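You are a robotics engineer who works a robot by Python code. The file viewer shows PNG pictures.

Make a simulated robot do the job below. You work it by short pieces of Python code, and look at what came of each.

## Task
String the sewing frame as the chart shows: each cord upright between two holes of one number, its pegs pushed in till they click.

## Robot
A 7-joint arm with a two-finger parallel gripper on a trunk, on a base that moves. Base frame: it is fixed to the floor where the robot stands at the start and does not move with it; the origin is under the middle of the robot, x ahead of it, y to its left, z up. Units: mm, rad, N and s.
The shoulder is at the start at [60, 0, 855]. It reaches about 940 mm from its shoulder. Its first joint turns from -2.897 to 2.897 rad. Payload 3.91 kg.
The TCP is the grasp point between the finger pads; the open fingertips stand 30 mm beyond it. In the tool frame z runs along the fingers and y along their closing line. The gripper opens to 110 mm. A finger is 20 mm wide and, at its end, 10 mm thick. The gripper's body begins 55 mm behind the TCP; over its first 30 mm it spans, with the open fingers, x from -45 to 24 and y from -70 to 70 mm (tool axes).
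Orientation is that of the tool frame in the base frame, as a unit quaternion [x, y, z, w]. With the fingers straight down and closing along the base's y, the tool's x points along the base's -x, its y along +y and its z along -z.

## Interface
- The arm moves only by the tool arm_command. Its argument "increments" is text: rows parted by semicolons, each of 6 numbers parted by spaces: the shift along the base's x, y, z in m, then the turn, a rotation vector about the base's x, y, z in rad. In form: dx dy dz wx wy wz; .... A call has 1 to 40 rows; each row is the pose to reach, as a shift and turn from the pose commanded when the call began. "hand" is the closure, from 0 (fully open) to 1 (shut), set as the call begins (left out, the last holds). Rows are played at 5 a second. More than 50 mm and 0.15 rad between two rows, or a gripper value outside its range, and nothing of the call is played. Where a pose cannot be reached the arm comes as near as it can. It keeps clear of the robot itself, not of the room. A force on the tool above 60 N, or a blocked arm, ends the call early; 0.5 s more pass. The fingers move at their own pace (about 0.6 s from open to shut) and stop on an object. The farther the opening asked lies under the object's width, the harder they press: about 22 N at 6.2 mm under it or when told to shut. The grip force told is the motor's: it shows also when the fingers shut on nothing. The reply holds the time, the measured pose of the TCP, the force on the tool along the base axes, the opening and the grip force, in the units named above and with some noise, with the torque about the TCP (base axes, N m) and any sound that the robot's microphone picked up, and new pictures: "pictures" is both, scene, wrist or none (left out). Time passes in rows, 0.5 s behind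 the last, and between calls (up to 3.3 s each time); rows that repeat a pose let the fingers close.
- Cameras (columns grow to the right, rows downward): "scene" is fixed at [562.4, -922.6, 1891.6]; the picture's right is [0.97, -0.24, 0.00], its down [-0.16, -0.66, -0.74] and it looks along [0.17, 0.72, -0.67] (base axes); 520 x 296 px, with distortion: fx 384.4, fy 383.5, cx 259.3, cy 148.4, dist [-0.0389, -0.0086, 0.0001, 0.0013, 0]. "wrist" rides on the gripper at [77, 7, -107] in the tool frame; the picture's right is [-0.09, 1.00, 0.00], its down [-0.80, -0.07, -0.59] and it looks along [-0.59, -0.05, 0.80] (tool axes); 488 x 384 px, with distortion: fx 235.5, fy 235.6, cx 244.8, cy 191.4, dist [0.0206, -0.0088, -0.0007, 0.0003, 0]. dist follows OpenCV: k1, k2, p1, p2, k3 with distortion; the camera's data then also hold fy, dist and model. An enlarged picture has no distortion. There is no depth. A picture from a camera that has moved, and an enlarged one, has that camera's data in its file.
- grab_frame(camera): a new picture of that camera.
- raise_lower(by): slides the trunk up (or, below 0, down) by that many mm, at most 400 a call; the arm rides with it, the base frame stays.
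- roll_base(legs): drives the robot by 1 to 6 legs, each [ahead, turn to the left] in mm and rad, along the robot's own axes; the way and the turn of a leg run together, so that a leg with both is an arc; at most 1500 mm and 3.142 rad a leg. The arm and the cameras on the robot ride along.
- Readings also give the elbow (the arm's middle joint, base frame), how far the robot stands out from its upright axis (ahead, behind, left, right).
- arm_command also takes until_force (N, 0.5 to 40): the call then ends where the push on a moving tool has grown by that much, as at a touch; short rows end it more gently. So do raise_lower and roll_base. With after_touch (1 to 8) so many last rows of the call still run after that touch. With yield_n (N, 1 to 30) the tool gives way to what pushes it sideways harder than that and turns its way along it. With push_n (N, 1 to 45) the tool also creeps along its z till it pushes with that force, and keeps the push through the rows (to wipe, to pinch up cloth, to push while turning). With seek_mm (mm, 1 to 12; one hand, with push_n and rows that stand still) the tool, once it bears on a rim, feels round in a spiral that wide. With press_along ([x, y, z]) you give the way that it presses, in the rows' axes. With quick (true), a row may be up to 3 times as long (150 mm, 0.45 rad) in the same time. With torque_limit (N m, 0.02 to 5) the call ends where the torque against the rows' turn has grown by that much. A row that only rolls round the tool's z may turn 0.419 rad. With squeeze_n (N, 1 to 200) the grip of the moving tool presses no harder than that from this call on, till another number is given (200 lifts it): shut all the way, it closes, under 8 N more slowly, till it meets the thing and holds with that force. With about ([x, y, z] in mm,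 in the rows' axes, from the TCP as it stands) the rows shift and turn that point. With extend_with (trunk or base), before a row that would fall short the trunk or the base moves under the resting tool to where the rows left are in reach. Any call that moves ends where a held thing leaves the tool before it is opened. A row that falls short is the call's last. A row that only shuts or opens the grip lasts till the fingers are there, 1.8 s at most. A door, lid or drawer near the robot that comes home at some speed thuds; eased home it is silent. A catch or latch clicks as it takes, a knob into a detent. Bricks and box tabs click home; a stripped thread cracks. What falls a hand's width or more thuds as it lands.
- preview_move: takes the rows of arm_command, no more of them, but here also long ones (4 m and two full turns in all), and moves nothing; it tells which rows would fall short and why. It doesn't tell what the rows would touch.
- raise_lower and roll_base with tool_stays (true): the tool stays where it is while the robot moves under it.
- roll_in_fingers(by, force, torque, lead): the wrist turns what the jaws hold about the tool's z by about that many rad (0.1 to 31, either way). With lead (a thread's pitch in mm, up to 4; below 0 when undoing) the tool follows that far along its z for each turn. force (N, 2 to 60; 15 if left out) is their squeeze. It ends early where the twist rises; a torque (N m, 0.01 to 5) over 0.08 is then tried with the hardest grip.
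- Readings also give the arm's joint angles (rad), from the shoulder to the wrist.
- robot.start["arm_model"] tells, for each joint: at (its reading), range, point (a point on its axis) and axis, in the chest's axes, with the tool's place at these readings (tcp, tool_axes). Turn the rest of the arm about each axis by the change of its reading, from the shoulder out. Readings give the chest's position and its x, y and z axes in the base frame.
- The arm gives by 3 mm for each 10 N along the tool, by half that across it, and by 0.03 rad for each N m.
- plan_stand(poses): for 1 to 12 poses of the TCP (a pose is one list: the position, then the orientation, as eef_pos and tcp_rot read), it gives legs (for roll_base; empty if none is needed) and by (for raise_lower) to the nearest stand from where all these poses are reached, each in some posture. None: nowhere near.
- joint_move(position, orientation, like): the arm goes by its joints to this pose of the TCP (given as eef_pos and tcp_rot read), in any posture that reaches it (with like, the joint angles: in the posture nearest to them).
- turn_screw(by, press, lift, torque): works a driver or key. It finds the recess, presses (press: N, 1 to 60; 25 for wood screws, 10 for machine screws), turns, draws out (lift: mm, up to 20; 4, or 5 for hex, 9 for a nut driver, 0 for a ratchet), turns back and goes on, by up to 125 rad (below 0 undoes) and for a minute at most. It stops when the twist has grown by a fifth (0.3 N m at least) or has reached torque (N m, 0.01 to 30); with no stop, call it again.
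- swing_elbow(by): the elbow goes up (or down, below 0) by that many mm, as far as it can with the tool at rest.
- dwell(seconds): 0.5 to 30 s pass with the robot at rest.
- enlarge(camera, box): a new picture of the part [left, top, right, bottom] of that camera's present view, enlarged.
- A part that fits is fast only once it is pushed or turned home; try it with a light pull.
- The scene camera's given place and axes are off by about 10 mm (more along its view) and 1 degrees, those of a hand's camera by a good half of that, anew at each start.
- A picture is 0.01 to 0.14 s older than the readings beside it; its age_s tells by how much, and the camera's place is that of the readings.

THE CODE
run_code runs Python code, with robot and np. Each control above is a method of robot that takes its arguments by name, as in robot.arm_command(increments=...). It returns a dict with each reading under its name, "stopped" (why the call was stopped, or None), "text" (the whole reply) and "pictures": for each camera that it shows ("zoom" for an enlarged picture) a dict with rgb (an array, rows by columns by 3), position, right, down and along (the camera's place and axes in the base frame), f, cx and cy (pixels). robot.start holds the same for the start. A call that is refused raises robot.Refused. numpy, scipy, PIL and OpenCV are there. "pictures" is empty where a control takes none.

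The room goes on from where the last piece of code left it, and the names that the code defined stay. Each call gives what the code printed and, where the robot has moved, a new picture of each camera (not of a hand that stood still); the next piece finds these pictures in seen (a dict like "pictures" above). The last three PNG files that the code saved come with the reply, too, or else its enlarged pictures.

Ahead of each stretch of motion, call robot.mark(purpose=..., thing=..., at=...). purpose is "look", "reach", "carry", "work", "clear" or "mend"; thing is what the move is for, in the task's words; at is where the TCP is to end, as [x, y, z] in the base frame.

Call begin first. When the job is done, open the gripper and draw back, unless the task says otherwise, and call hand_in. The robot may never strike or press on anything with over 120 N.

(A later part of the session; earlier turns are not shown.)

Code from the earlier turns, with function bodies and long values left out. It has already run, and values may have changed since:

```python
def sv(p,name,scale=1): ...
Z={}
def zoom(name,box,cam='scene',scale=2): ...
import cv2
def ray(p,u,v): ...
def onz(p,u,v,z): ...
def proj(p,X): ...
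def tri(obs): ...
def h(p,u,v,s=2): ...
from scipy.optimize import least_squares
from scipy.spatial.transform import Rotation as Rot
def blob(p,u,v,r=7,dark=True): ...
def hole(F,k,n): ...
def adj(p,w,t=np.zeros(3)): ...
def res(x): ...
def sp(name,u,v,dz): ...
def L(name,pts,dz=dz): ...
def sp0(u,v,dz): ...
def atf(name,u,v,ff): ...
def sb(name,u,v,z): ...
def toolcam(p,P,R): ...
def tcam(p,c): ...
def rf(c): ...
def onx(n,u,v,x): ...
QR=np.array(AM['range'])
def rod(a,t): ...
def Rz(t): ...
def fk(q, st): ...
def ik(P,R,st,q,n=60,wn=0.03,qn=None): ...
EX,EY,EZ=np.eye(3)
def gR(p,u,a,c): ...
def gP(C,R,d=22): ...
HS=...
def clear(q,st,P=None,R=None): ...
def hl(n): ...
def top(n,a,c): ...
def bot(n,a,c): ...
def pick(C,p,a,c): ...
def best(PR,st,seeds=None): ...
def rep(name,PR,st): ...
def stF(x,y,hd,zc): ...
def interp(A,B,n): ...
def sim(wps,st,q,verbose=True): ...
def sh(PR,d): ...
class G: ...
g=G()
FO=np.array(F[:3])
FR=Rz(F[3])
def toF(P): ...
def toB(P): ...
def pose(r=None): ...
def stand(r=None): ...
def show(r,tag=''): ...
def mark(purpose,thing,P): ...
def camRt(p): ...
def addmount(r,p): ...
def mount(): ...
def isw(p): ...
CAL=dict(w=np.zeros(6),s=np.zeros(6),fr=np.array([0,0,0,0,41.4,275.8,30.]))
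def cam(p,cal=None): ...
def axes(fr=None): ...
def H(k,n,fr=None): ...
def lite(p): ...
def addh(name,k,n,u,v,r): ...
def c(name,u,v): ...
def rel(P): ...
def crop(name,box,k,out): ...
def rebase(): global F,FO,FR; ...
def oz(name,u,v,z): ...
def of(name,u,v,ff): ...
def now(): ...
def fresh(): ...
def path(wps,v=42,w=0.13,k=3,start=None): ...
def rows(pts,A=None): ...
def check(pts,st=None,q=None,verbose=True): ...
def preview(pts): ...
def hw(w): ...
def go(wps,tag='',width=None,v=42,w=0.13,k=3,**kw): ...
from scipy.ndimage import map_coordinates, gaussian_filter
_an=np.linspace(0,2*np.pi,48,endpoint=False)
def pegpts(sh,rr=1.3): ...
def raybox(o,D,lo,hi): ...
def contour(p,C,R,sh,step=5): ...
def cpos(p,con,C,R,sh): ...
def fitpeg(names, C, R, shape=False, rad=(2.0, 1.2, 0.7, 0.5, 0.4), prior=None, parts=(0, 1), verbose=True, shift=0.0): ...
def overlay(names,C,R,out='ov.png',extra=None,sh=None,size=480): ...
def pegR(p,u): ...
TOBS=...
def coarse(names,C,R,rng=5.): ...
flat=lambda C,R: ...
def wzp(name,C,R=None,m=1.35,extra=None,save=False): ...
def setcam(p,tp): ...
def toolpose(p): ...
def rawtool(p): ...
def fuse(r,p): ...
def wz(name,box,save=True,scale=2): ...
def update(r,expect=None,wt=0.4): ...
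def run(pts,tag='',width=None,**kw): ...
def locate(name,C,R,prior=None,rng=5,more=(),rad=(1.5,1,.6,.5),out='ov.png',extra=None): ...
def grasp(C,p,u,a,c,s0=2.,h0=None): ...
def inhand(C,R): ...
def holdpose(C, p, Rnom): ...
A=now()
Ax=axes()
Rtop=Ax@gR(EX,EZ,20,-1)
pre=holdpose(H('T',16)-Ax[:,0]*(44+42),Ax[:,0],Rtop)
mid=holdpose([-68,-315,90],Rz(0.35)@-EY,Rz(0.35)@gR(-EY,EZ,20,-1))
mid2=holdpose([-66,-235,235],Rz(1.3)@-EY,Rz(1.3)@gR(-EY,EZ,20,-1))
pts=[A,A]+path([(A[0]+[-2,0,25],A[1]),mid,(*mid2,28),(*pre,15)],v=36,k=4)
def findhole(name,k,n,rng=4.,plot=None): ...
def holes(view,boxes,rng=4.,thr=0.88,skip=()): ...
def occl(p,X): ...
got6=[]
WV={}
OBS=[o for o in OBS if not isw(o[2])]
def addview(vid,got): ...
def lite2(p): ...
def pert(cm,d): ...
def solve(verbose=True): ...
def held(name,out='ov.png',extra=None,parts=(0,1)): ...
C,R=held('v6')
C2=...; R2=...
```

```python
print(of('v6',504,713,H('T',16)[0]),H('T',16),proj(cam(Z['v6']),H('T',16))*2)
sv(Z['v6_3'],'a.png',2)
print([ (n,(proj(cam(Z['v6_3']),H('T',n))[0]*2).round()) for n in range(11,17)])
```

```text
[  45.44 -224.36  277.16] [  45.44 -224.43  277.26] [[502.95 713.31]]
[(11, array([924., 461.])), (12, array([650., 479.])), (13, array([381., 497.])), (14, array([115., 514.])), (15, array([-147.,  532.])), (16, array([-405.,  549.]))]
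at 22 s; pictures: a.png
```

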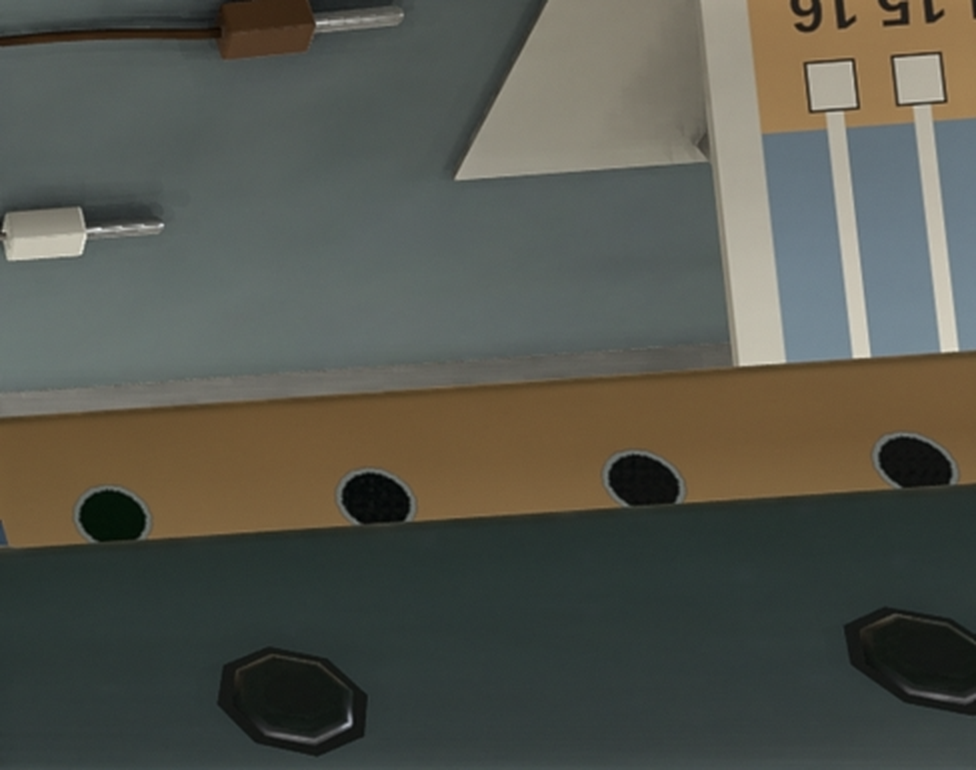

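```python
Ax=axes()
tgt=holdpose(H('T',16)-Ax[:,0]*(44+14),Ax[:,0],now()[1])
go([tgt],'near',v=14,k=2)
wz('v7',[205,125,300,225],save=False)
C,R=held('v7',extra=[H('T',16)])
got=holes('v7h',[[210,160,292,224],[300,150,400,230],[390,140,488,220],[100,160,200,240],[228,0,358,102],[358,0,488,102]],rng=4)
```

```text
near t 23.9 P [ -20.5 -225.3  303.2] z [0.35, -0.001, -0.937] x [-0.937, -0.005, -0.35] Fo [ 1.  -0.1 -1. ] w 13.0 22.1 q [ 0.75  0.39  0.54  1.63  0.08  0.93 -0.88] stop None
   >> joints allow a turn about the tool's z of: [4.189, -2.967]
   off [-0.18 -0.76 -0.15] [0.03 0.15 0.1 ] elbow [-338.    4.  595.] chest z 257
C [ -12.68 -224.7   276.82] axis [1.0, 0.003, 0.011] y [-0.003, 1.0, -0.004] sd [0.21 0.02 0.2 ] [0.2 0.2 0. ] rms 0.35  shifts []
   in tool [ 1.59 -0.03 27.13] [-0.94 -0.    0.34] tip [  31.32 -224.55  277.28]
[('T', 16, 0.96, -0.54, -0.7), ('T', 13, 0.97, -1.43, -0.63), ('T', 14, 0.97, -1.13, -0.66), ('T', 10, 0.97, -2.29, -0.58), ('T', 11, 0.97, -1.99, -0.64), ('T', 12, 0.97, -1.67, -0.68)]
at 26 s; pictures: scene, wrist, ov.png
```

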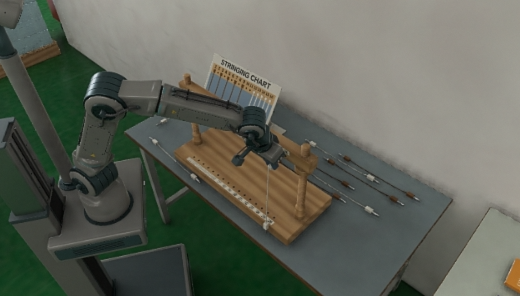

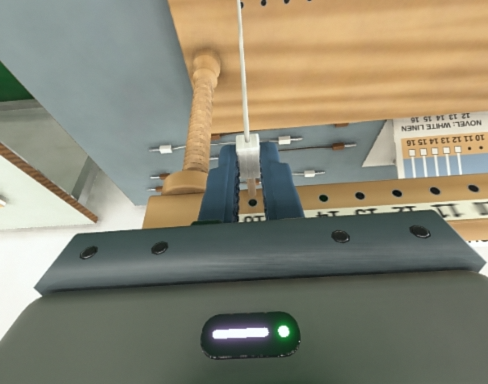

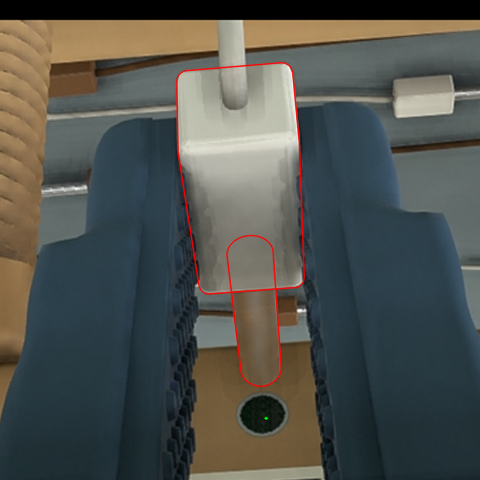

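```python
addview('v7',got); s=solve()
def localize(got,names=(),sig=(0.0015,0.8)):
    if not got: print('no holes'); return
    def rs(d):
        r=[]
        for k,n,nm,f in got: r+=list((proj(pert(cam(Z[nm]),d),H(k,n))[0]-f[2])/max(0.3,Z[nm]['f']*0.0005))
        return np.r_[r,d[:3]/sig[0],d[3:]/sig[1]]
    s=least_squares(rs,np.zeros(6),x_scale=[.002]*3+[1]*3,loss='soft_l1',f_scale=2); d=s.x
    o=cam(g.img)['position']; Rd=Rot.from_rotvec(d[:3]).as_matrix(); P,R=g.tp; old=P.copy()
    g.tp=(o+d[3:]+Rd@(P-o),Rd@R)
    for nm in set(list(names)+[x[2] for x in got]): setcam(Z[nm],g.tp)
    setcam(g.img,g.tp); print('   localized: shift',(g.tp[0]-old).round(2),(d[:3]*57.3).round(2),'rms %.2f'%np.std(s.fun))
localize(got,['v7']); C,R=held('v7',extra=[H('T',16)])
print('hole',H('T',16),'hole-tip',axes().T@(H('T',16)-(C+44*R[:,0])))
```

```text
w [0.03 0.25 0.13] [-3.36  4.46  0.94] sd [0.21 0.17 0.12] [0.48 0.61 0.57]  s [-0.83 -0.22  0.78] [-0.1 -1.2  7.9]
fr [0.18 0.07 1.62] 0.021 [ 46.84 274.62  30.  ] sd [1.1  0.55 0.79 0.   1.26 0.56 0.01] rms 0.32
views {'v1': [0.4, -0.0, -0.3], 'v6': [-0.3, -0.1, -0.1], 'v7': [-0.1, 0.2, 0.4]}
   localized: shift [-0.12  0.2   0.48] [ 0.01 -0.01  0.01] rms 0.20
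C [ -12.67 -224.56  277.47] axis [1.0, 0.003, 0.01] y [-0.003, 1.0, -0.004] sd [0.21 0.02 0.2 ] [0.2 0.2 0. ] rms 0.35  shifts []
   in tool [ 1.42 -0.1  27.01] [-0.94 -0.    0.34] tip [  31.33 -224.44  277.92]
hole [  47.1  -224.92  276.23] hole-tip [15.77 -0.48 -1.68]
at 26 s; pictures: ov.png
```

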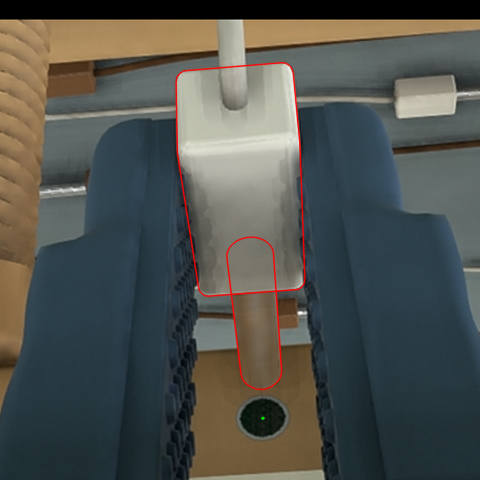

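```python
def depth(k,n):
    P,Rt=now();d=axes()[:,0] if k=='T' else -EZ; tip=P+Rt@(g.hC+44*g.hR[:,0]); e=tip-H(k,n); print('   depth %.1f'%(e@d),'lateral',(e-d*(e@d)).round(2)); return e@d
d=axes()[:,0]; Hh=H('T',16)
w1=holdpose(Hh-d*(44+5),d,now()[1]); w2=holdpose(Hh-d*(44-31),d,now()[1])
mark('work','push the peg into top hole 16',w2[0])
r=go([w1,w2],'insert',v=5,k=1,until_force=5); depth('T',16); print(r['ft_torque'])
```

```text
insert t 28.1 P [  14.9 -224.2  301.9] z [0.337, -0.004, -0.941] x [-0.941, -0.005, -0.337] Fo [ 1.3 -1.4 -1. ] w 13.0 21.7 q [ 0.66  0.45  0.52  1.54  0.02  0.95 -0.79] stop stopped in row 10: the force on the tool changed by as much as was asked; the commanded pose now lies on the row's line, as far along as the tool got
   >> joints allow a turn about the tool's z of: [4.189, -2.967] | stopped in row 10: the force on the tool changed by as much as was asked; the commanded pose now lies on the row's line, as far along as the tool got
   off [-11.51   0.69  -0.26] [-0.11  0.07  0.01] elbow [-319.   -8.  585.] chest z 257
   depth 19.5 lateral [-0.    0.65 -0.32]
[-0.04, 0.0, -0.09]
at 28 s; pictures: scene, wrist
```

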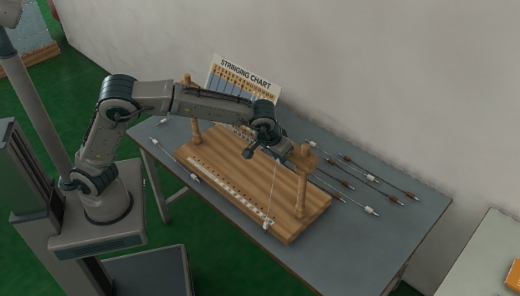

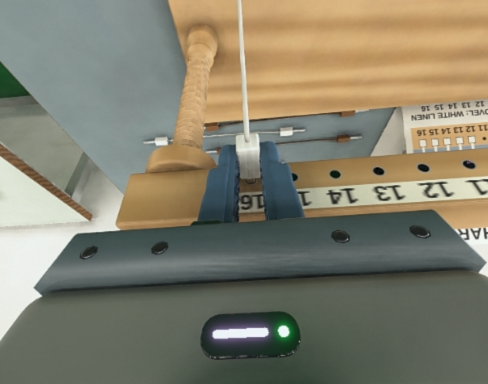

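```python
P,Rt=now()
r=go([(P+d*14+[0,-0.3,0],Rt)],'press',v=3,k=1,until_force=22); depth('T',16); print(r['text'])
wz('v8',[205,125,300,225])
```

```text
press t 29.6 P [  25.6 -225.5  303. ] z [0.332, 0.002, -0.943] x [-0.943, -0.004, -0.332] Fo [-5.7  1.1 -1.4] w 13.0 22.4 q [ 0.63  0.48  0.51  1.5   0.    0.97 -0.76] stop None
   >> joints allow a turn about the tool's z of: [4.189, -2.967] | heard: snap
   off [-3.5  -1.05  0.7 ] [0.28 0.3  0.09] elbow [-313.  -12.  581.] chest z 257
   depth 29.8 lateral [ 0.   -0.49  0.12]
clock: 29.6
eef_pos: [822.9, -108.2, 1071.2]
tcp_rot: [-0.274, 0.947, 0.047, 0.162]
ft_force: [-5.4, -2.1, -1.4]
ft_torque: [-0.05, 0.23, 0.02]
gripper_width: 13.0
grasp_force: 22.4
joint angles: [0.627, 0.478, 0.51, 1.499, 0.003, 0.967, -0.763]
elbow: [422.5, -106.5, 1348.8]
joints allow a turn about the tool's z of: [4.189, -2.967]
trunk travel left (down, up): [-470.0, 140.0]
robot x, y, heading: [189.1, -3.1, 0.001]
stands out: [667.0, 250.0, 258.0, 258.0]
chest position: [188.8, 0.1, 1024.9]
chest axes: [[1.0, -0.0018, 0.0003], [0.0018, 1.0, 0.0003], [-0.0003, -0.0003, 1.0]]
heard: snap
at 30 s; pictures: scene, wrist, v8.png
```

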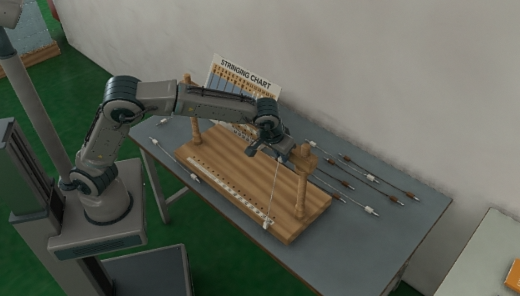

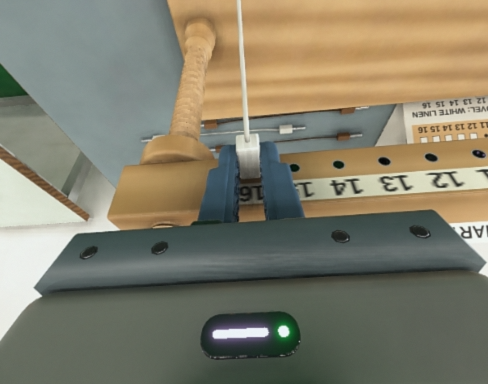

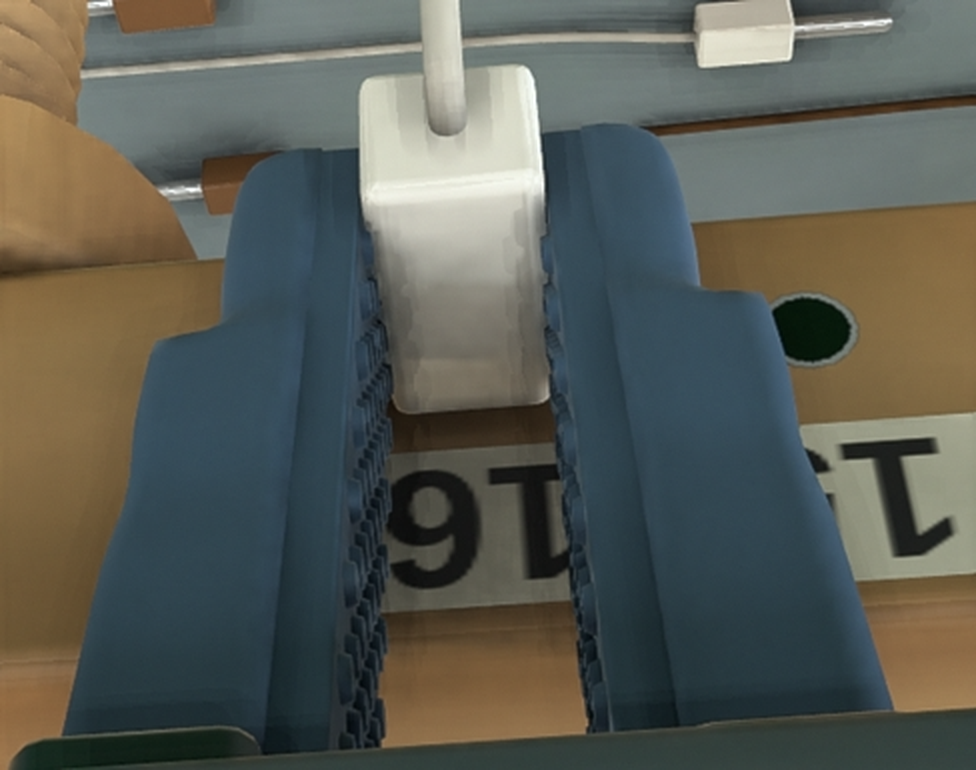

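```python
P,Rt=now(); Pseat=P.copy()
mark('work','light pull on the peg in top hole 16',P)
r=run([(P-d*3,Rt),(P-d*5.5,Rt)],'pull'); depth('T',16)
zoom('s11',[225,195,311.7,244.3])
R2=pegR([-0.1,0,-1],-EX)
C2,R2=fitpeg(['s11'],coarse(['s11'],np.array([-43,-225,2.]),R2,12),R2,prior=lambda C,R:np.r_[(C[1]+225)/1.,R[1,0]/0.02]); overlay(['s11'],C2,R2,'ov2.png')
```

```text
pull t 30.3 P [  25.5 -225.4  302.7] z [0.341, -0.003, -0.94] x [-0.94, -0.003, -0.341] Fo [ 1.6 -1.1  0. ] w 13.0 22.1 q [ 0.64  0.47  0.51  1.51  0.01  0.95 -0.77] stop None
   >> joints allow a turn about the tool's z of: [4.189, -2.967]
   off [5.75 0.45 0.36] [-0.22 -0.47 -0.13] elbow [-313.  -12.  581.] chest z 257
   depth 30.3 lateral [ 0.   -0.26  0.9 ]
s11 (295, 520, 3) {'f': 2284.8, 'cx': 206.2, 'cy': -278.0}
C [ -42.79 -225.18    1.11] axis [-0.199, -0.001, -0.98] y [-0.006, -1.0, 0.003] sd [0.94 0.89 1.81] [0.5 0.6 1.3] rms 0.33  shifts []
at 30 s; pictures: scene, wrist, s11.png, ov2.png
```

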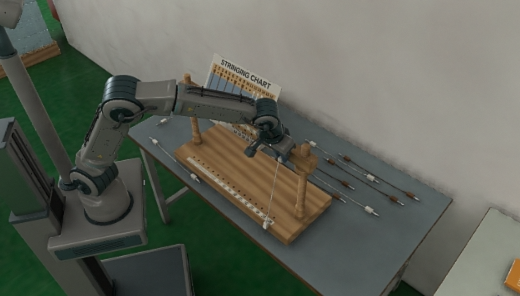

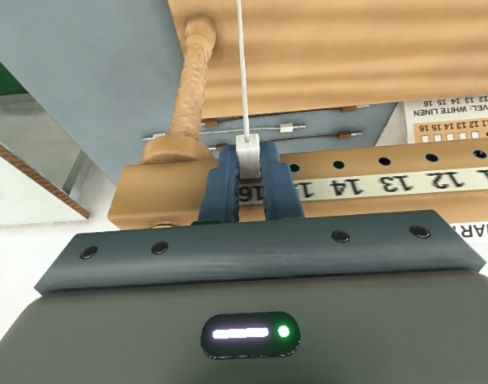

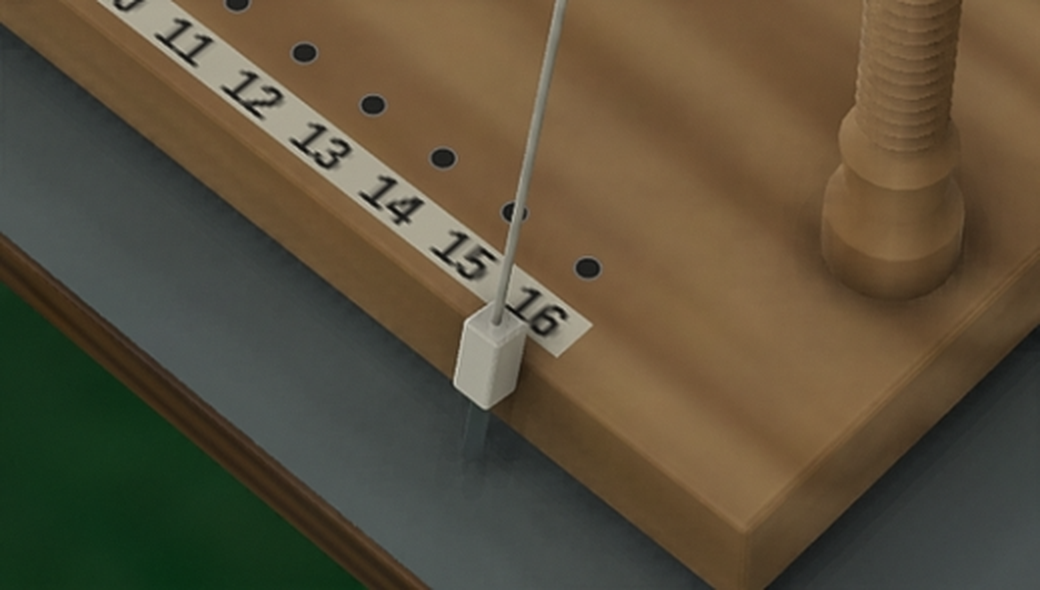

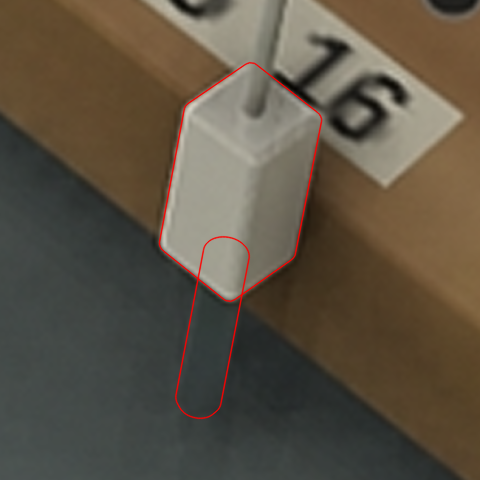

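```python
def rows(pts,A=None):
    A=A or now(); out=[]; prev=np.zeros(3)
    for P,R in pts:
        w=Rot.from_matrix(R@A[1].T).as_rotvec(); n=np.linalg.norm(w)
        if n>1e-6:
            w2=w*(n-2*np.pi)/n
            if np.linalg.norm(w2-prev)<np.linalg.norm(w-prev): w=w2
        prev=w; out.append(' '.join('%.5f'%x for x in np.r_[FR@(P-A[0])/1000,FR@w]))
    return '; '.join(out)
def jrot(qa,qb,t,st=None): return fk(np.array(qa)*(1-t)+np.array(qb)*t,st or stand())[1]
def back(PR,d): return (PR[0]-PR[1][:,2]*d,PR[1])
def cordclear(pts,segs):
    # least distance of hand (fingers, body, camera) to cords given as segments
    S=HS+[((x,y,z),5) for x in(-5,5) for y in(-19,19) for z in(25,5,-20,-45)]; best=(999,)
    for i,(P,R) in enumerate(pts):
        X=np.array([P+R@np.array(c_,float) for c_,r in S]);rad=np.array([r for c_,r in S])
        for a,b in segs:
            a=np.array(a,float);dd=np.array(b)-a;t=np.clip((X-a)@dd/(dd@dd),0,1);D=np.linalg.norm(X-a-t[:,None]*dd,axis=1)-rad
            best=min(best,(round(D.min()),i,S[D.argmin()][0]))
    return best
def swingdown(n,C2,p2,qb0,gap=40):
    A=now(); Gp=grasp(C2,p2,-EX,20,-1); pre=back(Gp,gap); qa=np.array(g.last['joint angles'])
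    qb,e=ik(*pre,stand(),qb0,wn=0.01); print('qb',qb.round(2),e)
    l=H('T',n)[1]
    w=[(A[0]+[-16,0,12],A[1],14)]
    for t,f_,z in((0.12,-50,300),(0.35,-95,240),(0.6,-115,165),(0.85,-120,85)): w.append((np.array([f_,l,z]),jrot(qa,qb,t)))
    w.append(pre); return [A]+path(w,v=42,w=0.14,k=2),Gp
pts,Gp=swingdown(16,C2,R2[:,0],[0.76,0.9,0.2,2.0,1.79,0.86,0.23]); check(pts); preview(pts)
print(cordclear(pts[5:],[([17,-225,276],[-40,-225,15])]))
```

```text
qb [0.83 0.86 0.14 2.09 1.72 0.87 0.2 ] 1.856523344274164e-13
rows 27 q [0.97 0.88 0.31 2.09 1.68 0.76 0.18] err 0 margin 0.47 dq 0.11 q6min 0.76 (25, 'hand(-31, -58, -69)', 'postR')
preview: every row is in reach
(38, 21, (5, -19, 25))
at 30 s; pictures: scene, wrist
```

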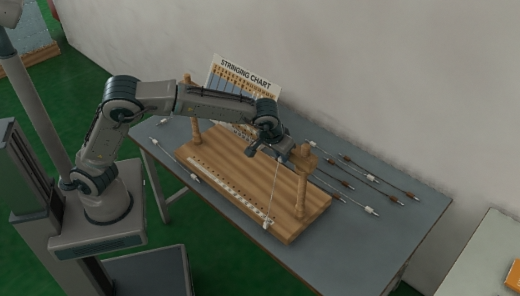

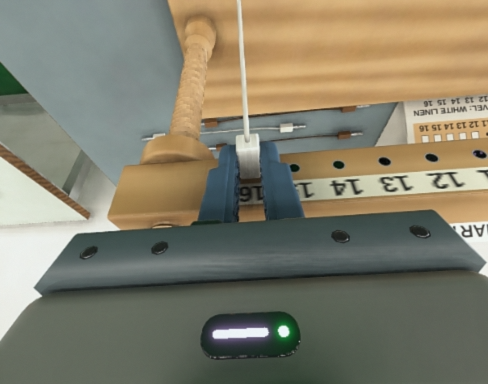

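```python
mark('reach','lower peg of the white cord at 16',Gp[0])
r=run(pts,'swing down',width=24)
got=holes('v9h',[[190,140,310,225],[300,130,420,225],[90,140,200,235],[0,150,110,240],[390,130,488,215]],rng=4)
C2,R2=locate('v9',C2,R2,rng=6)
```

```text
swing down t 36.4 P [-103.2 -224.4   34.3] z [0.852, 0.003, -0.524] x [0.524, 0.0, 0.852] Fo [ 0.2  0.2 -0.3] w 23.9 0.1 q [1.05 0.91 0.4  2.1  1.64 0.68 0.18] stop None
   >> joints allow a turn about the tool's z of: [2.793, -3.142]
   off [-2.94  1.03 -0.71] [0.2  0.06 0.18] elbow [-402. -151.  462.] chest z 256
[]
C [ -44.94 -225.8     3.9 ] axis [-0.162, -0.002, -0.987] y [-0.004, -1.0, 0.003] sd [0.2  0.03 0.26] [0.1 0.5 0.3] rms 0.63  shifts []
   in tool [ 4.7   1.95 66.38] [-0.93  0.    0.38]
at 36 s; pictures: scene, wrist, ov.png
```

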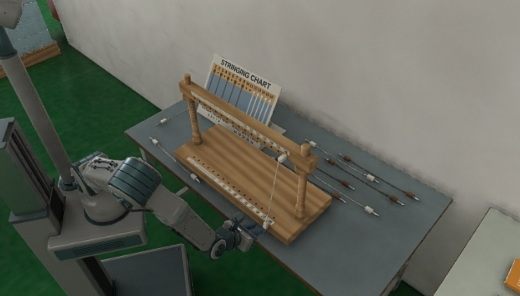

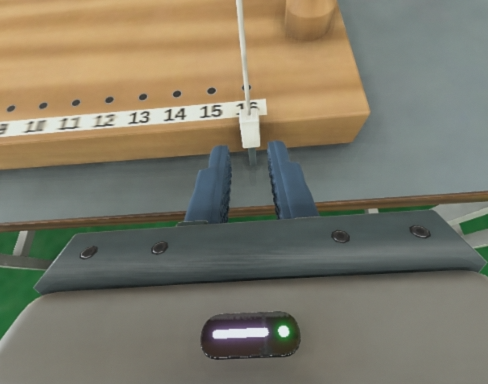

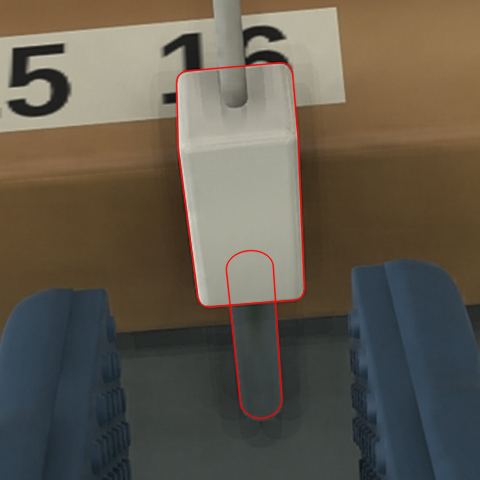

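```python
def autoholes(view,rng=4.,thr=0.9,kinds='BT',maxb=4):
    cm=cam(g.img);cand=[]
    for k in kinds:
        for n in range(1,17):
            X=H(k,n);D=X-cm['position'];nrm=EZ if k=='B' else -axes()[:,0]
            if D@cm['along']<0.55*np.linalg.norm(D) or -D@nrm<0.2*np.linalg.norm(D): continue
            u=proj(cm,X)[0]
            if 6<u[0]<482 and 5<u[1]<378 and not occl(g.img,X[None])[0]: cand.append((np.linalg.norm(D),k,n,u))
    cand.sort(key=lambda t:t[0]);got=[];done=set();i=0
    for dist,k,n,u in cand:
        if (k,n) in done or i>=maxb: continue
        near=[c_ for c_ in cand if (c_[1],c_[2]) not in done and np.abs(c_[3]-u).max()<85]
        U=np.array([c_[3] for c_ in near]);mg=11*235/dist+3;lo=U.min(0)-mg;hi=U.max(0)+mg;ce=(lo+hi)/2;w=max(hi[0]-lo[0],(hi[1]-lo[1])*1.27,82)
        b=np.clip([ce[0]-w/2,ce[1]-w/2.54,ce[0]+w/2,ce[1]+w/2.54],0,[488,384,488,384]);nm='%s_%d'%(view,i);i+=1;wz(nm,b,save=False)
        for _,k2,n2,_ in near:
            done.add((k2,n2));f=findhole(nm,k2,n2,rng)
            if f and f[1]>thr: got.append((k2,n2,nm,f))
    print('   holes',[(k+str(n),round(f[1],2),*map(float,f[3])) for k,n,nm,f in got]); return got
got=autoholes('v9h'); addview('v9',got); s=solve(); localize(got,['v9'])
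zoom('s12',[225,195,311.7,244.3])
C2,R2=fitpeg(['v9','s12'],C2,R2,shift=1.0); overlay(['v9','s12'],C2,R2)
```

```text
holes [('B15', 0.96, 0.0, -1.07), ('B14', 0.97, -0.05, -1.06), ('B13', 0.96, -0.13, -1.08), ('B12', 0.97, -0.23, -1.08), ('B11', 0.97, -0.23, -0.95), ('B10', 0.96, -0.4, -0.98), ('B9', 0.96, -0.52, -0.97)]
w [0.13 0.19 0.15] [-3.3   4.71  1.1 ] sd [0.14 0.09 0.09] [0.29 0.47 0.57]  s [-0.92 -0.23  0.88] [ 0.2 -3.   8. ]
fr [-0.14  0.03  1.4 ] -0.04 [ 47.4  274.56  30.  ] sd [0.72 0.44 0.66 0.   0.92 0.54 0.01] rms 0.32
views {'v1': [0.4, 0.1, -0.2], 'v6': [-0.4, -0.1, -0.2], 'v7': [-0.2, 0.2, 0.4], 'v9': [0.2, -0.2, 0.0]}
   localized: shift [ 0.17 -0.24  0.02] [-0.01 -0.01  0.01] rms 0.21
s12 (295, 520, 3) {'f': 2284.8, 'cx': 206.2, 'cy': -278.0}
C [ -44.33 -225.93    3.45] axis [-0.179, -0.001, -0.984] y [-0.005, -1.0, 0.002] sd [0.16 0.02 0.21] [0.  0.2 0.2] rms 0.55  shifts [0.04 0.37]
at 36 s; pictures: s12.png, ov.png
```

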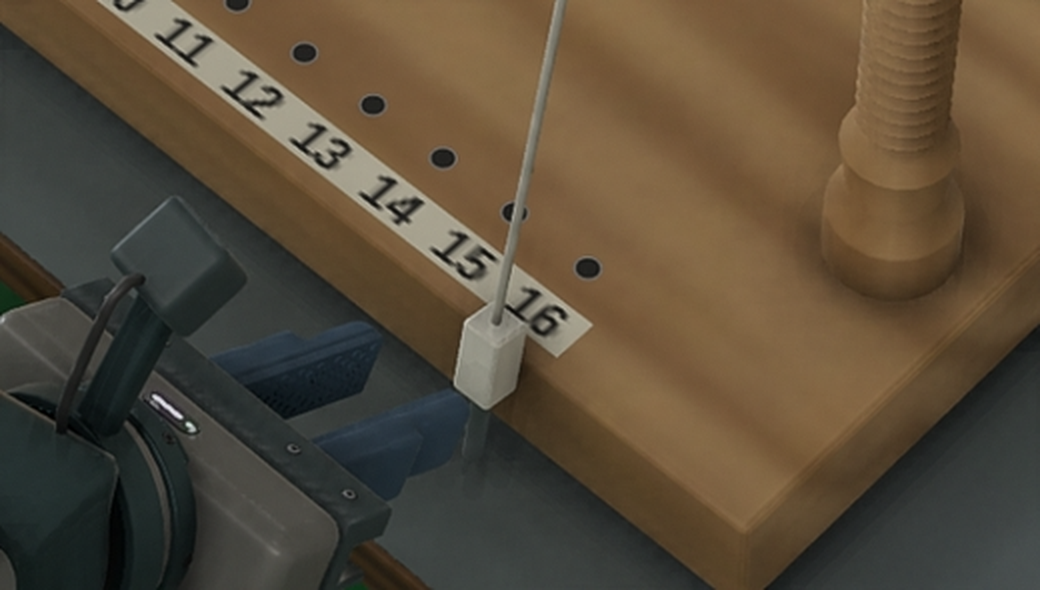

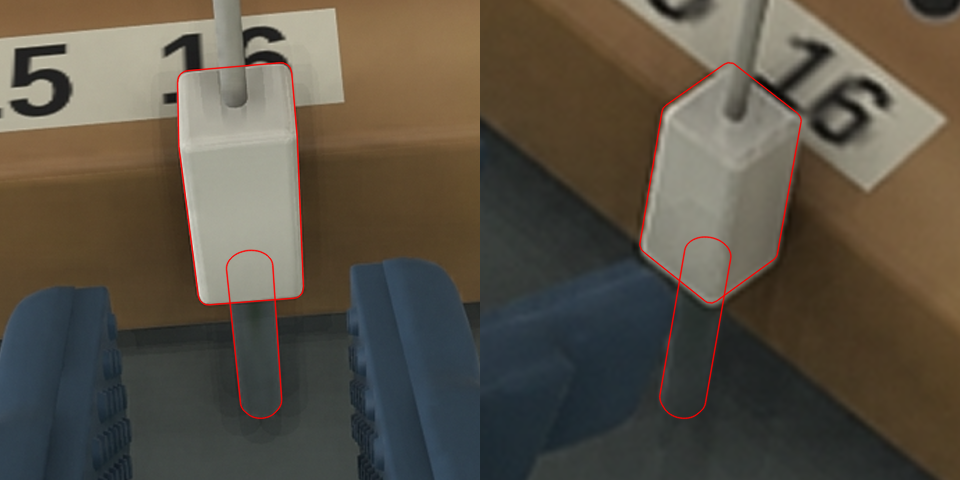

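```python
Gp=grasp(C2,R2[:,0],-EX,20,-1,s0=0,h0=-4.3)
r=go([Gp],'onto P2',v=16,k=2)
got=autoholes('v10h'); localize(got); C2b,R2b=locate('v10',C2,R2,rng=3)
print(grasp(C2b,R2b[:,0],-EX,20,-1,s0=0,h0=-4.3)[0]-now()[0])
```

```text
onto P2 t 37.9 P [ -64.5 -226.8   19.5] z [0.86, -0.007, -0.511] x [0.511, -0.001, 0.86] Fo [-0.3  0.1 -0.3] w 23.9 0.0 q [0.99 0.98 0.43 2.04 1.74 0.66 0.12] stop None
   >> joints allow a turn about the tool's z of: [2.967, -3.142]
   off [ 1.   -0.57  1.35] [-0.09  0.33 -0.36] elbow [-378. -164.  442.] chest z 256
   holes [('B15', 0.96, 0.79, 0.18), ('B14', 0.96, 0.83, 0.21), ('B13', 0.96, 0.85, 0.22), ('B12', 0.96, 0.85, 0.25), ('B11', 0.96, 0.96, 0.38), ('B10', 0.96, 0.91, 0.35)]
   localized: shift [-0.13 -0.82 -0.01] [-0.03  0.    0.03] rms 0.34
C [ -44.47 -225.92    3.53] axis [-0.175, -0.002, -0.984] y [-0.001, -1.0, 0.003] sd [0.12 0.02 0.2 ] [0.1 0.3 0.2] rms 0.38  shifts []
   in tool [-2.5  -1.41 25.77] [-0.94  0.    0.35]
[-0.82  1.28 -1.01]
at 38 s; pictures: scene, wrist, ov.png
```

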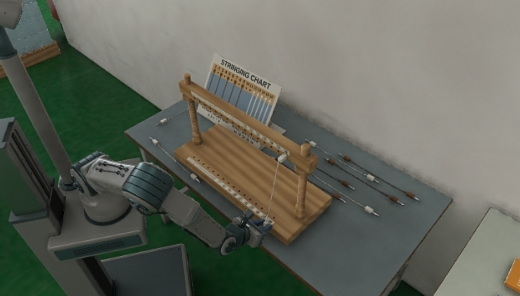

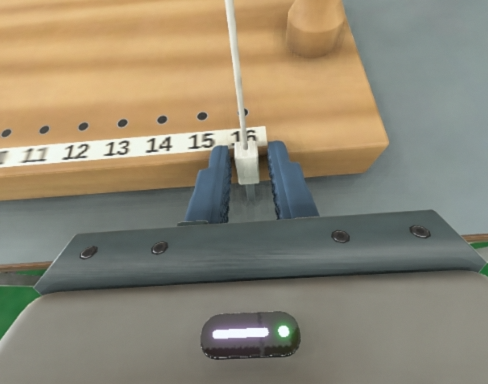

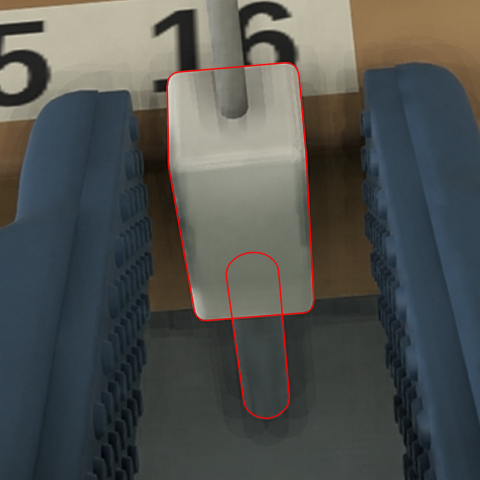

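```python
addview('v10',got)
def liftP2(n,C2,R2,gap=13):
    inhand(C2,R2); dy=g.hC[1]; g.hC[1]=0; P,Rt=now(); A=(P+Rt[:,1]*dy,Rt)
    Rb=axes()@gR(-EZ,-EX,20,-1); Hh=H('B',n)
    tg=holdpose(Hh+EZ*(44+gap),-EZ,Rb); m=holdpose([C2[0]+1,Hh[1],Hh[2]+44+8],-EZ,Rb)
    return [A,A]+path([m,(*tg,14)],v=20,k=2,start=A),tg
pts,tg=liftP2(16,C2b,R2b); check(pts)
mark('carry','lower peg to base hole 16',tg[0]); r=run(pts,'lift P2',width=0)
def aim(tag,k,n,save=True):
    got=autoholes(tag+'h'); addview(tag,got); localize(got); Z.pop(tag,None)
    C,R=held(tag,extra=[H(k,n)]); d=axes()[:,0] if k=='T' else -EZ
    print('   hole-tip',(axes().T@(H(k,n)-(C+44*R[:,0]))).round(2),'tilt deg',(np.cross(R[:,0],d)*57.3).round(2)); return C,R
C,R=aim('v11','B',16)
```

```text
rows 10 q [0.97 0.95 0.48 2.02 1.79 0.78 0.13] err 0 margin 0.50 dq 0.06 q6min 0.66 (76, 'hand(-31, -58, -69)', 'board')
lift P2 t 40.9 P [ -25.6 -225.    69. ] z [0.94, -0.0, -0.342] x [0.342, 0.005, 0.94] Fo [-1.  -0.3 -1. ] w 13.1 21.8 q [1.01 0.98 0.52 2.02 1.78 0.76 0.1 ] stop None
   >> joints allow a turn about the tool's z of: [2.967, -3.142]
   off [-2.09  0.4  -0.77] [-0.24 -0.58  0.09] elbow [-382. -161.  444.] chest z 256
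   holes [('B16', 0.95, 0.22, 0.06), ('B14', 0.96, 0.36, 0.01), ('B13', 0.96, 0.45, -0.0), ('B12', 0.96, 0.5, 0.01), ('B11', 0.96, 0.65, 0.09), ('B10', 0.96, 0.67, 0.08), ('B9', 0.96, 0.69, 0.09)]
   localized: shift [ 0.22 -0.23 -0.4 ] [-0.    0.    0.01] rms 0.26
C [  -1.23 -224.65   57.65] axis [0.01, 0.003, -1.0] y [0.003, -1.0, -0.003] sd [0.3  0.03 0.31] [0.1 0.2 0.2] rms 0.54  shifts []
   in tool [-2.4  -0.27 26.06] [-0.94 -0.01  0.35] tip [  -0.79 -224.53   13.65]
   hole-tip [  0.5   -0.45 -12.25] tilt deg [-0.16  0.57  0.  ]
at 41 s; pictures: scene, wrist, ov.png
```

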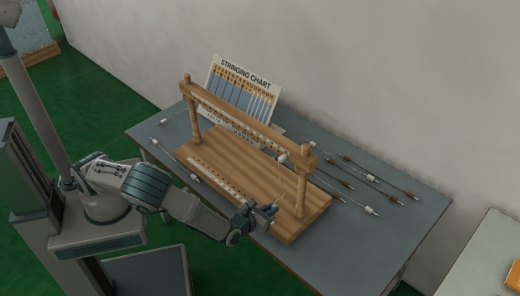

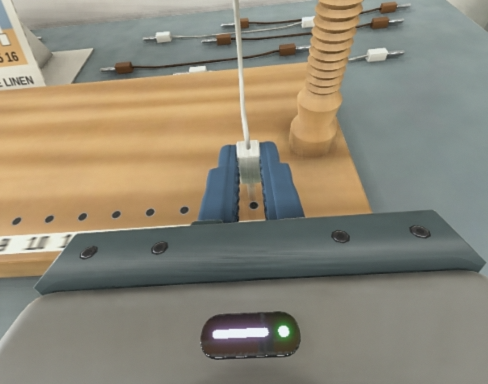

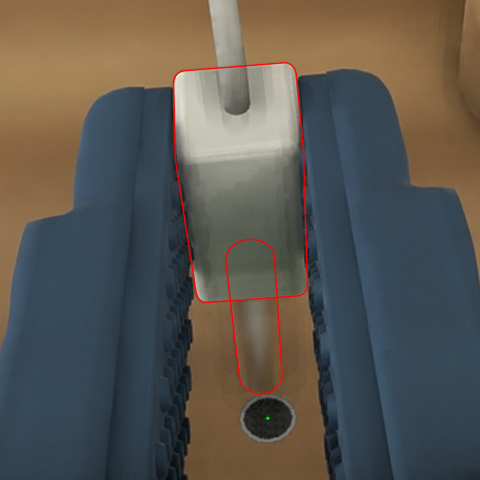

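```python
def insert(k,n,over=4.5,pull=3.5,lim=18):
    d=axes()[:,0] if k=='T' else -EZ; Hh=H(k,n); Rt=now()[1]
    at=lambda dep: holdpose(Hh-d*(44-dep),d,Rt)
    cur=(now()[0]+Rt@(g.hC+44*g.hR[:,0])-Hh)@d
    mark('work','push the peg into %s hole %d'%('top' if k=='T' else 'base',n),at(30)[0])
    ds=list(np.linspace(cur,-3,max(2,int(np.ceil((-3-cur)/4.5)))+1)[1:])+[0,3,7,12,17,22,26,30,30+over,30+over,30.5,30-pull]
    pts=[at(x) for x in ds]
    r=run(pts,'insert %s%d'%(k,n),until_force=lim); depth(k,n); return r
r=insert('B',16)
zoom('s13',[215,125,330,245])
```

```text
insert B16 t 44.3 P [ -24.2 -225.    27.8] z [0.935, -0.0, -0.355] x [0.355, 0.002, 0.935] Fo [ 3.5 -1.1 -7.2] w 13.1 21.5 q [0.98 1.07 0.49 1.98 1.8  0.76 0.04] stop None
   >> joints allow a turn about the tool's z of: [4.363, -3.142] | heard: snap
   off [-0.37  0.2  -2.4 ] [ 0.27  0.23 -0.08] elbow [-374. -180.  413.] chest z 257
   depth 27.6 lateral [-0.37  0.31  0.  ]
s13 (295, 520, 3) {'f': 940.5, 'cx': 227.6, 'cy': 57.4}
at 44 s; pictures: scene, wrist, s13.png
```

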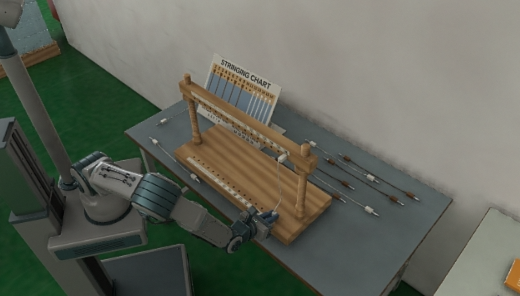

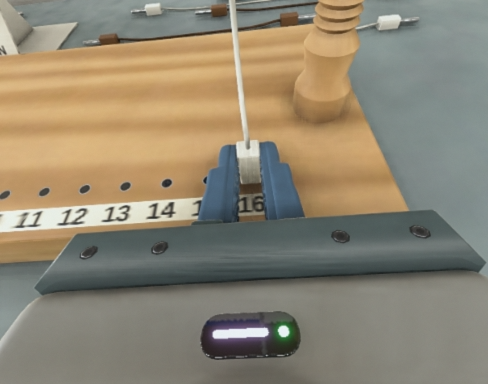

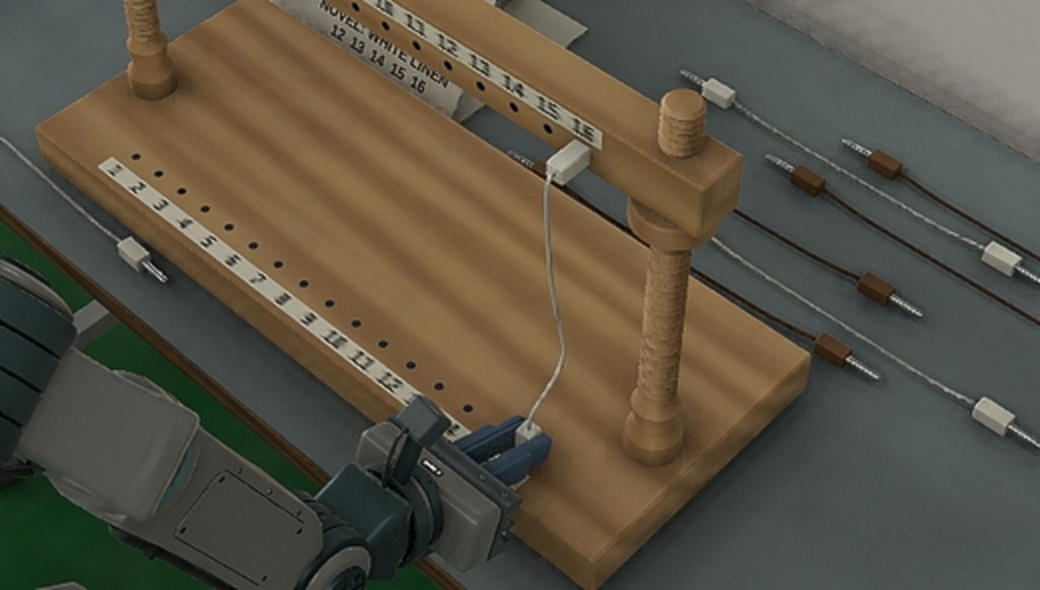

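```python
def seatcheck(tag,k,n):
    g.tp=g.meas; setcam(g.img,g.tp)
    got=autoholes(tag+'h',maxb=2); localize(got); Z.pop(tag,None)
    P,Rt=now();C=P+Rt@g.hC;R=Rt@g.hR; wzp(tag,C,R,m=1.3); d=axes()[:,0] if k=='T' else -EZ
    C,R=fitpeg([tag],C,R,parts=(0,),prior=lambda C1,R1:np.r_[np.cross(R1[:,0],d)/0.01,np.cross(C1-H(k,n),d)/0.25],rad=(1.5,1,.6,.4),verbose=False); overlay([tag],C,R)
    print('   seat depth %.2f'%((C+44*R[:,0]-H(k,n))@d))
seatcheck('v12','B',16)
zoom('s14',[130,110,216.7,165])
ZP=-42.7
def sceneloc(name,C,p,rng=12):
    R=pegR(p,EZ); pr=lambda C,R: np.r_[flat(C,R),(C[2]-ZP)/0.1]
    C=coarse([name],np.array([C[0],C[1],ZP]),R,rng); o=cam(Z[name])['position']; C=o+(C-o)*(ZP-o[2])/(C[2]-o[2])
    C,R=fitpeg([name],C,R,parts=(0,),prior=pr); return C,R
Cn,Rn=sceneloc('s14',(-36,470),EY); overlay(['s14'],Cn,Rn,'ov2.png')
```

```text
holes [('B14', 0.96, 0.34, -0.46), ('B13', 0.96, 0.53, -0.5), ('B12', 0.96, 0.64, -0.5), ('B11', 0.96, 0.88, -0.42)]
   localized: shift [ 0.9  -0.06 -0.56] [-0.04 -0.01 -0.02] rms 0.43
   seat depth 29.33
s14 (295, 520, 3) {'f': 2047.0, 'cx': 720.0, 'cy': 206.1}
C [-35.43 470.38 -42.7 ] axis [0.053, 0.999, -0.0] y [-0.999, 0.053, 0.0] sd [0.12 0.31 0.1 ] [0.2 0.2 0.7] rms 0.34  shifts []
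at 44 s; pictures: ov.png, s14.png, ov2.png
```

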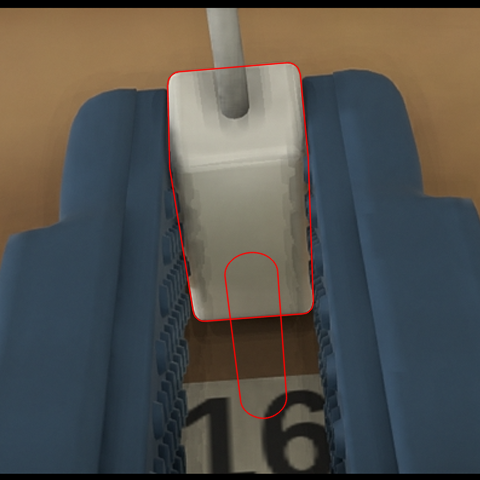

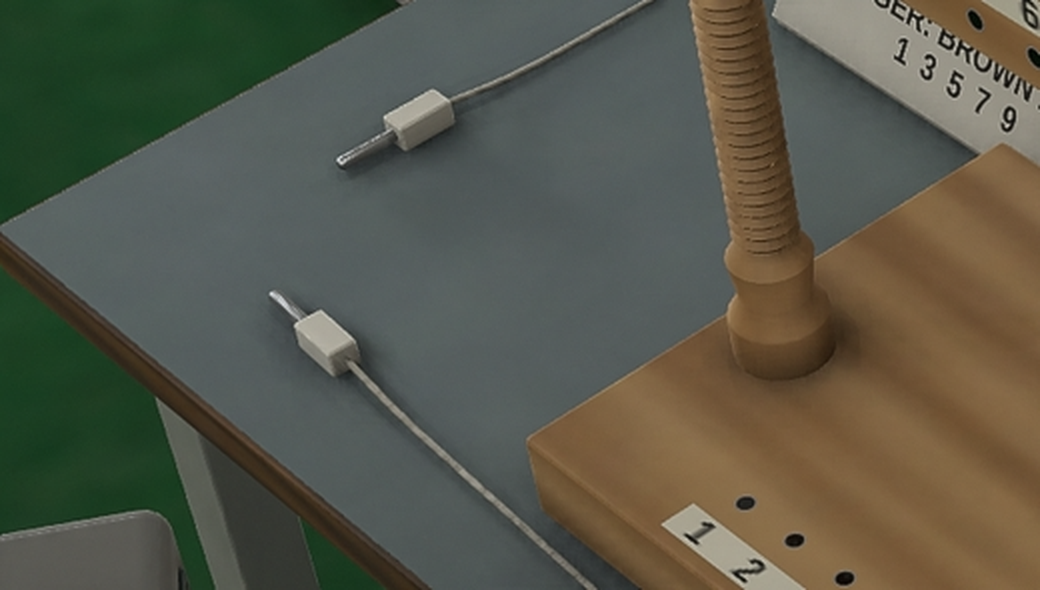

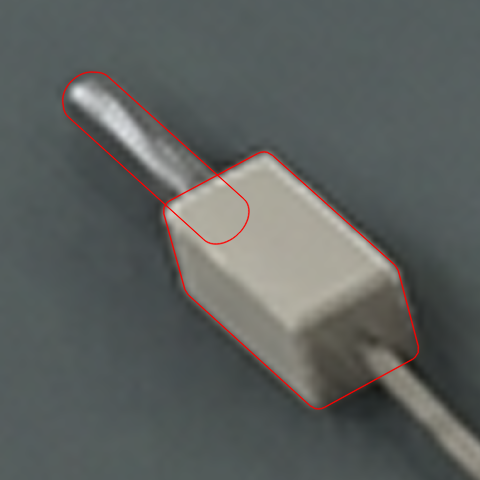

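```python
for z in (695,720,740,760):
    a=toB(oz('r1',331,284,z-FO[2]));b=toB(oz('r1',320,502,z-FO[2]));c_=toB(oz('r1',45,562,z-FO[2]));print(z,a.round(),b.round(),c_.round())
def selfclear(q,st):
    p,r,ps,ax=fk(q,st);S=[np.r_[p+r@np.array(c_,float),rad] for c_,rad in HS]+[np.r_[ps[5],55],np.r_[p+r[:,2]*25,15]]+[np.r_[ps[4]+(ps[5]-ps[4])*t,52] for t in(0,.33,.66)]
    S=np.array(S);X=(S[:,:3]-[st[0],st[1],st[3]])@Rz(st[2])
    D=np.linalg.norm(np.maximum(np.maximum(np.array([-120,-175,-200])-X,X-np.array([200,175,-100])),0),axis=1)-S[:,3]
    D2=np.linalg.norm(X-np.c_[np.full(len(X),60),np.zeros(len(X)),np.clip(X[:,2],-150,30)],axis=1)-95-S[:,3]
    return round(min(D.min(),D2.min()))
STRUNG=[16]
def cordsegs(skip=()): return [([17,H('T',n)[1],276],[-5,H('T',n)[1],29]) for n in STRUNG if n not in skip]
def check(pts,st=None,q=None,verbose=True):
    st=st or stand(); q=np.array(g.last['joint angles'] if q is None else q); worst=(999,);em=0;mg=9;dq=0;q6=9;sc=999
    for P,R in pts:
        q1,e=ik(P,R,st,q,n=10,wn=0.01);dq=max(dq,np.abs(q1-q).max());q=q1;em=max(em,e);worst=min(worst,clear(q,st));mg=min(mg,np.minimum(q-QR[:,0],QR[:,1]-q).min());q6=min(q6,abs(q[5]));sc=min(sc,selfclear(q,st))
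    if verbose: print('rows',len(pts),'q',q.round(2),'err %.0f margin %.2f dq %.2f q6min %.2f self %d'%(em,mg,dq,q6,sc),worst)
    return q
Gn=grasp(Cn,Rn[:,0],EZ,20,-1); pre=back(Gn,55)
qa=np.array(g.last['joint angles']); qb,e=ik(*pre,stand(),[-0.8,0.6,0,2.0,0.6,0.5,-1.8],wn=0.01); print(qb,e)
A=now()
for t in np.linspace(0,1,7): 
    p_,r_,_,_=fk(qa*(1-t)+qb*t,stand()); print(p_.round(),r_[:,2].round(2),r_[:,0].round(2))
w=[(*back(A,30),16)]
for t,P_ in((0.2,[-110,-170,70]),(0.45,[-115,0,100]),(0.7,[-105,220,100]),(0.9,[-60,390,70])): w.append((np.array(P_,float),jrot(qa,qb,t)))
w.append(pre); pts=[A]+path(w,v=46,w=0.14,k=2); check(pts); preview(pts); print(cordclear(pts[4:],cordsegs()))
```

```text
695 [173. 210. 695.] [ 176. -130.  695.] [-121. -129.  695.]
720 [181. 186. 720.] [ 184. -146.  720.] [-106. -146.  720.]
740 [188. 167. 740.] [ 191. -159.  740.] [ -95. -159.  740.]
760 [194. 149. 760.] [ 197. -173.  760.] [ -83. -172.  760.]
[-0.88  0.64  0.22  2.15  0.74  0.24 -1.74] 4.345950770287162e-13
[ -22. -225.   28.] [ 0.93 -0.   -0.36] [0.36 0.   0.93]
[ 50. -90.  21.] [ 0.81  0.34 -0.48] [0.24 0.56 0.79]
[78. 43. 15.] [ 0.57  0.54 -0.61] [-0.24  0.83  0.51]
[ 74. 162.  12.] [ 0.32  0.6  -0.73] [-0.77  0.61  0.17]
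[ 49. 267.  14.] [ 0.12  0.54 -0.83] [-0.99  0.02 -0.14]
[ 12. 359.  21.] [ 0.02  0.43 -0.9 ] [-0.71 -0.63 -0.32]
[-37. 443.  35.] [ 0.02  0.34 -0.94] [-0.05 -0.94 -0.34]
rows 37 q [-0.71  0.68  0.43  2.14  0.2   0.19 -1.24] err 0 margin 0.01 dq 0.14 q6min 0.19 self 21 (35, 'hand(-31, -58, -95)', 'postL')
preview: every row is in reach
(26, 0, (5, 19, 25))
at 44 s; pictures: scene, wrist
```

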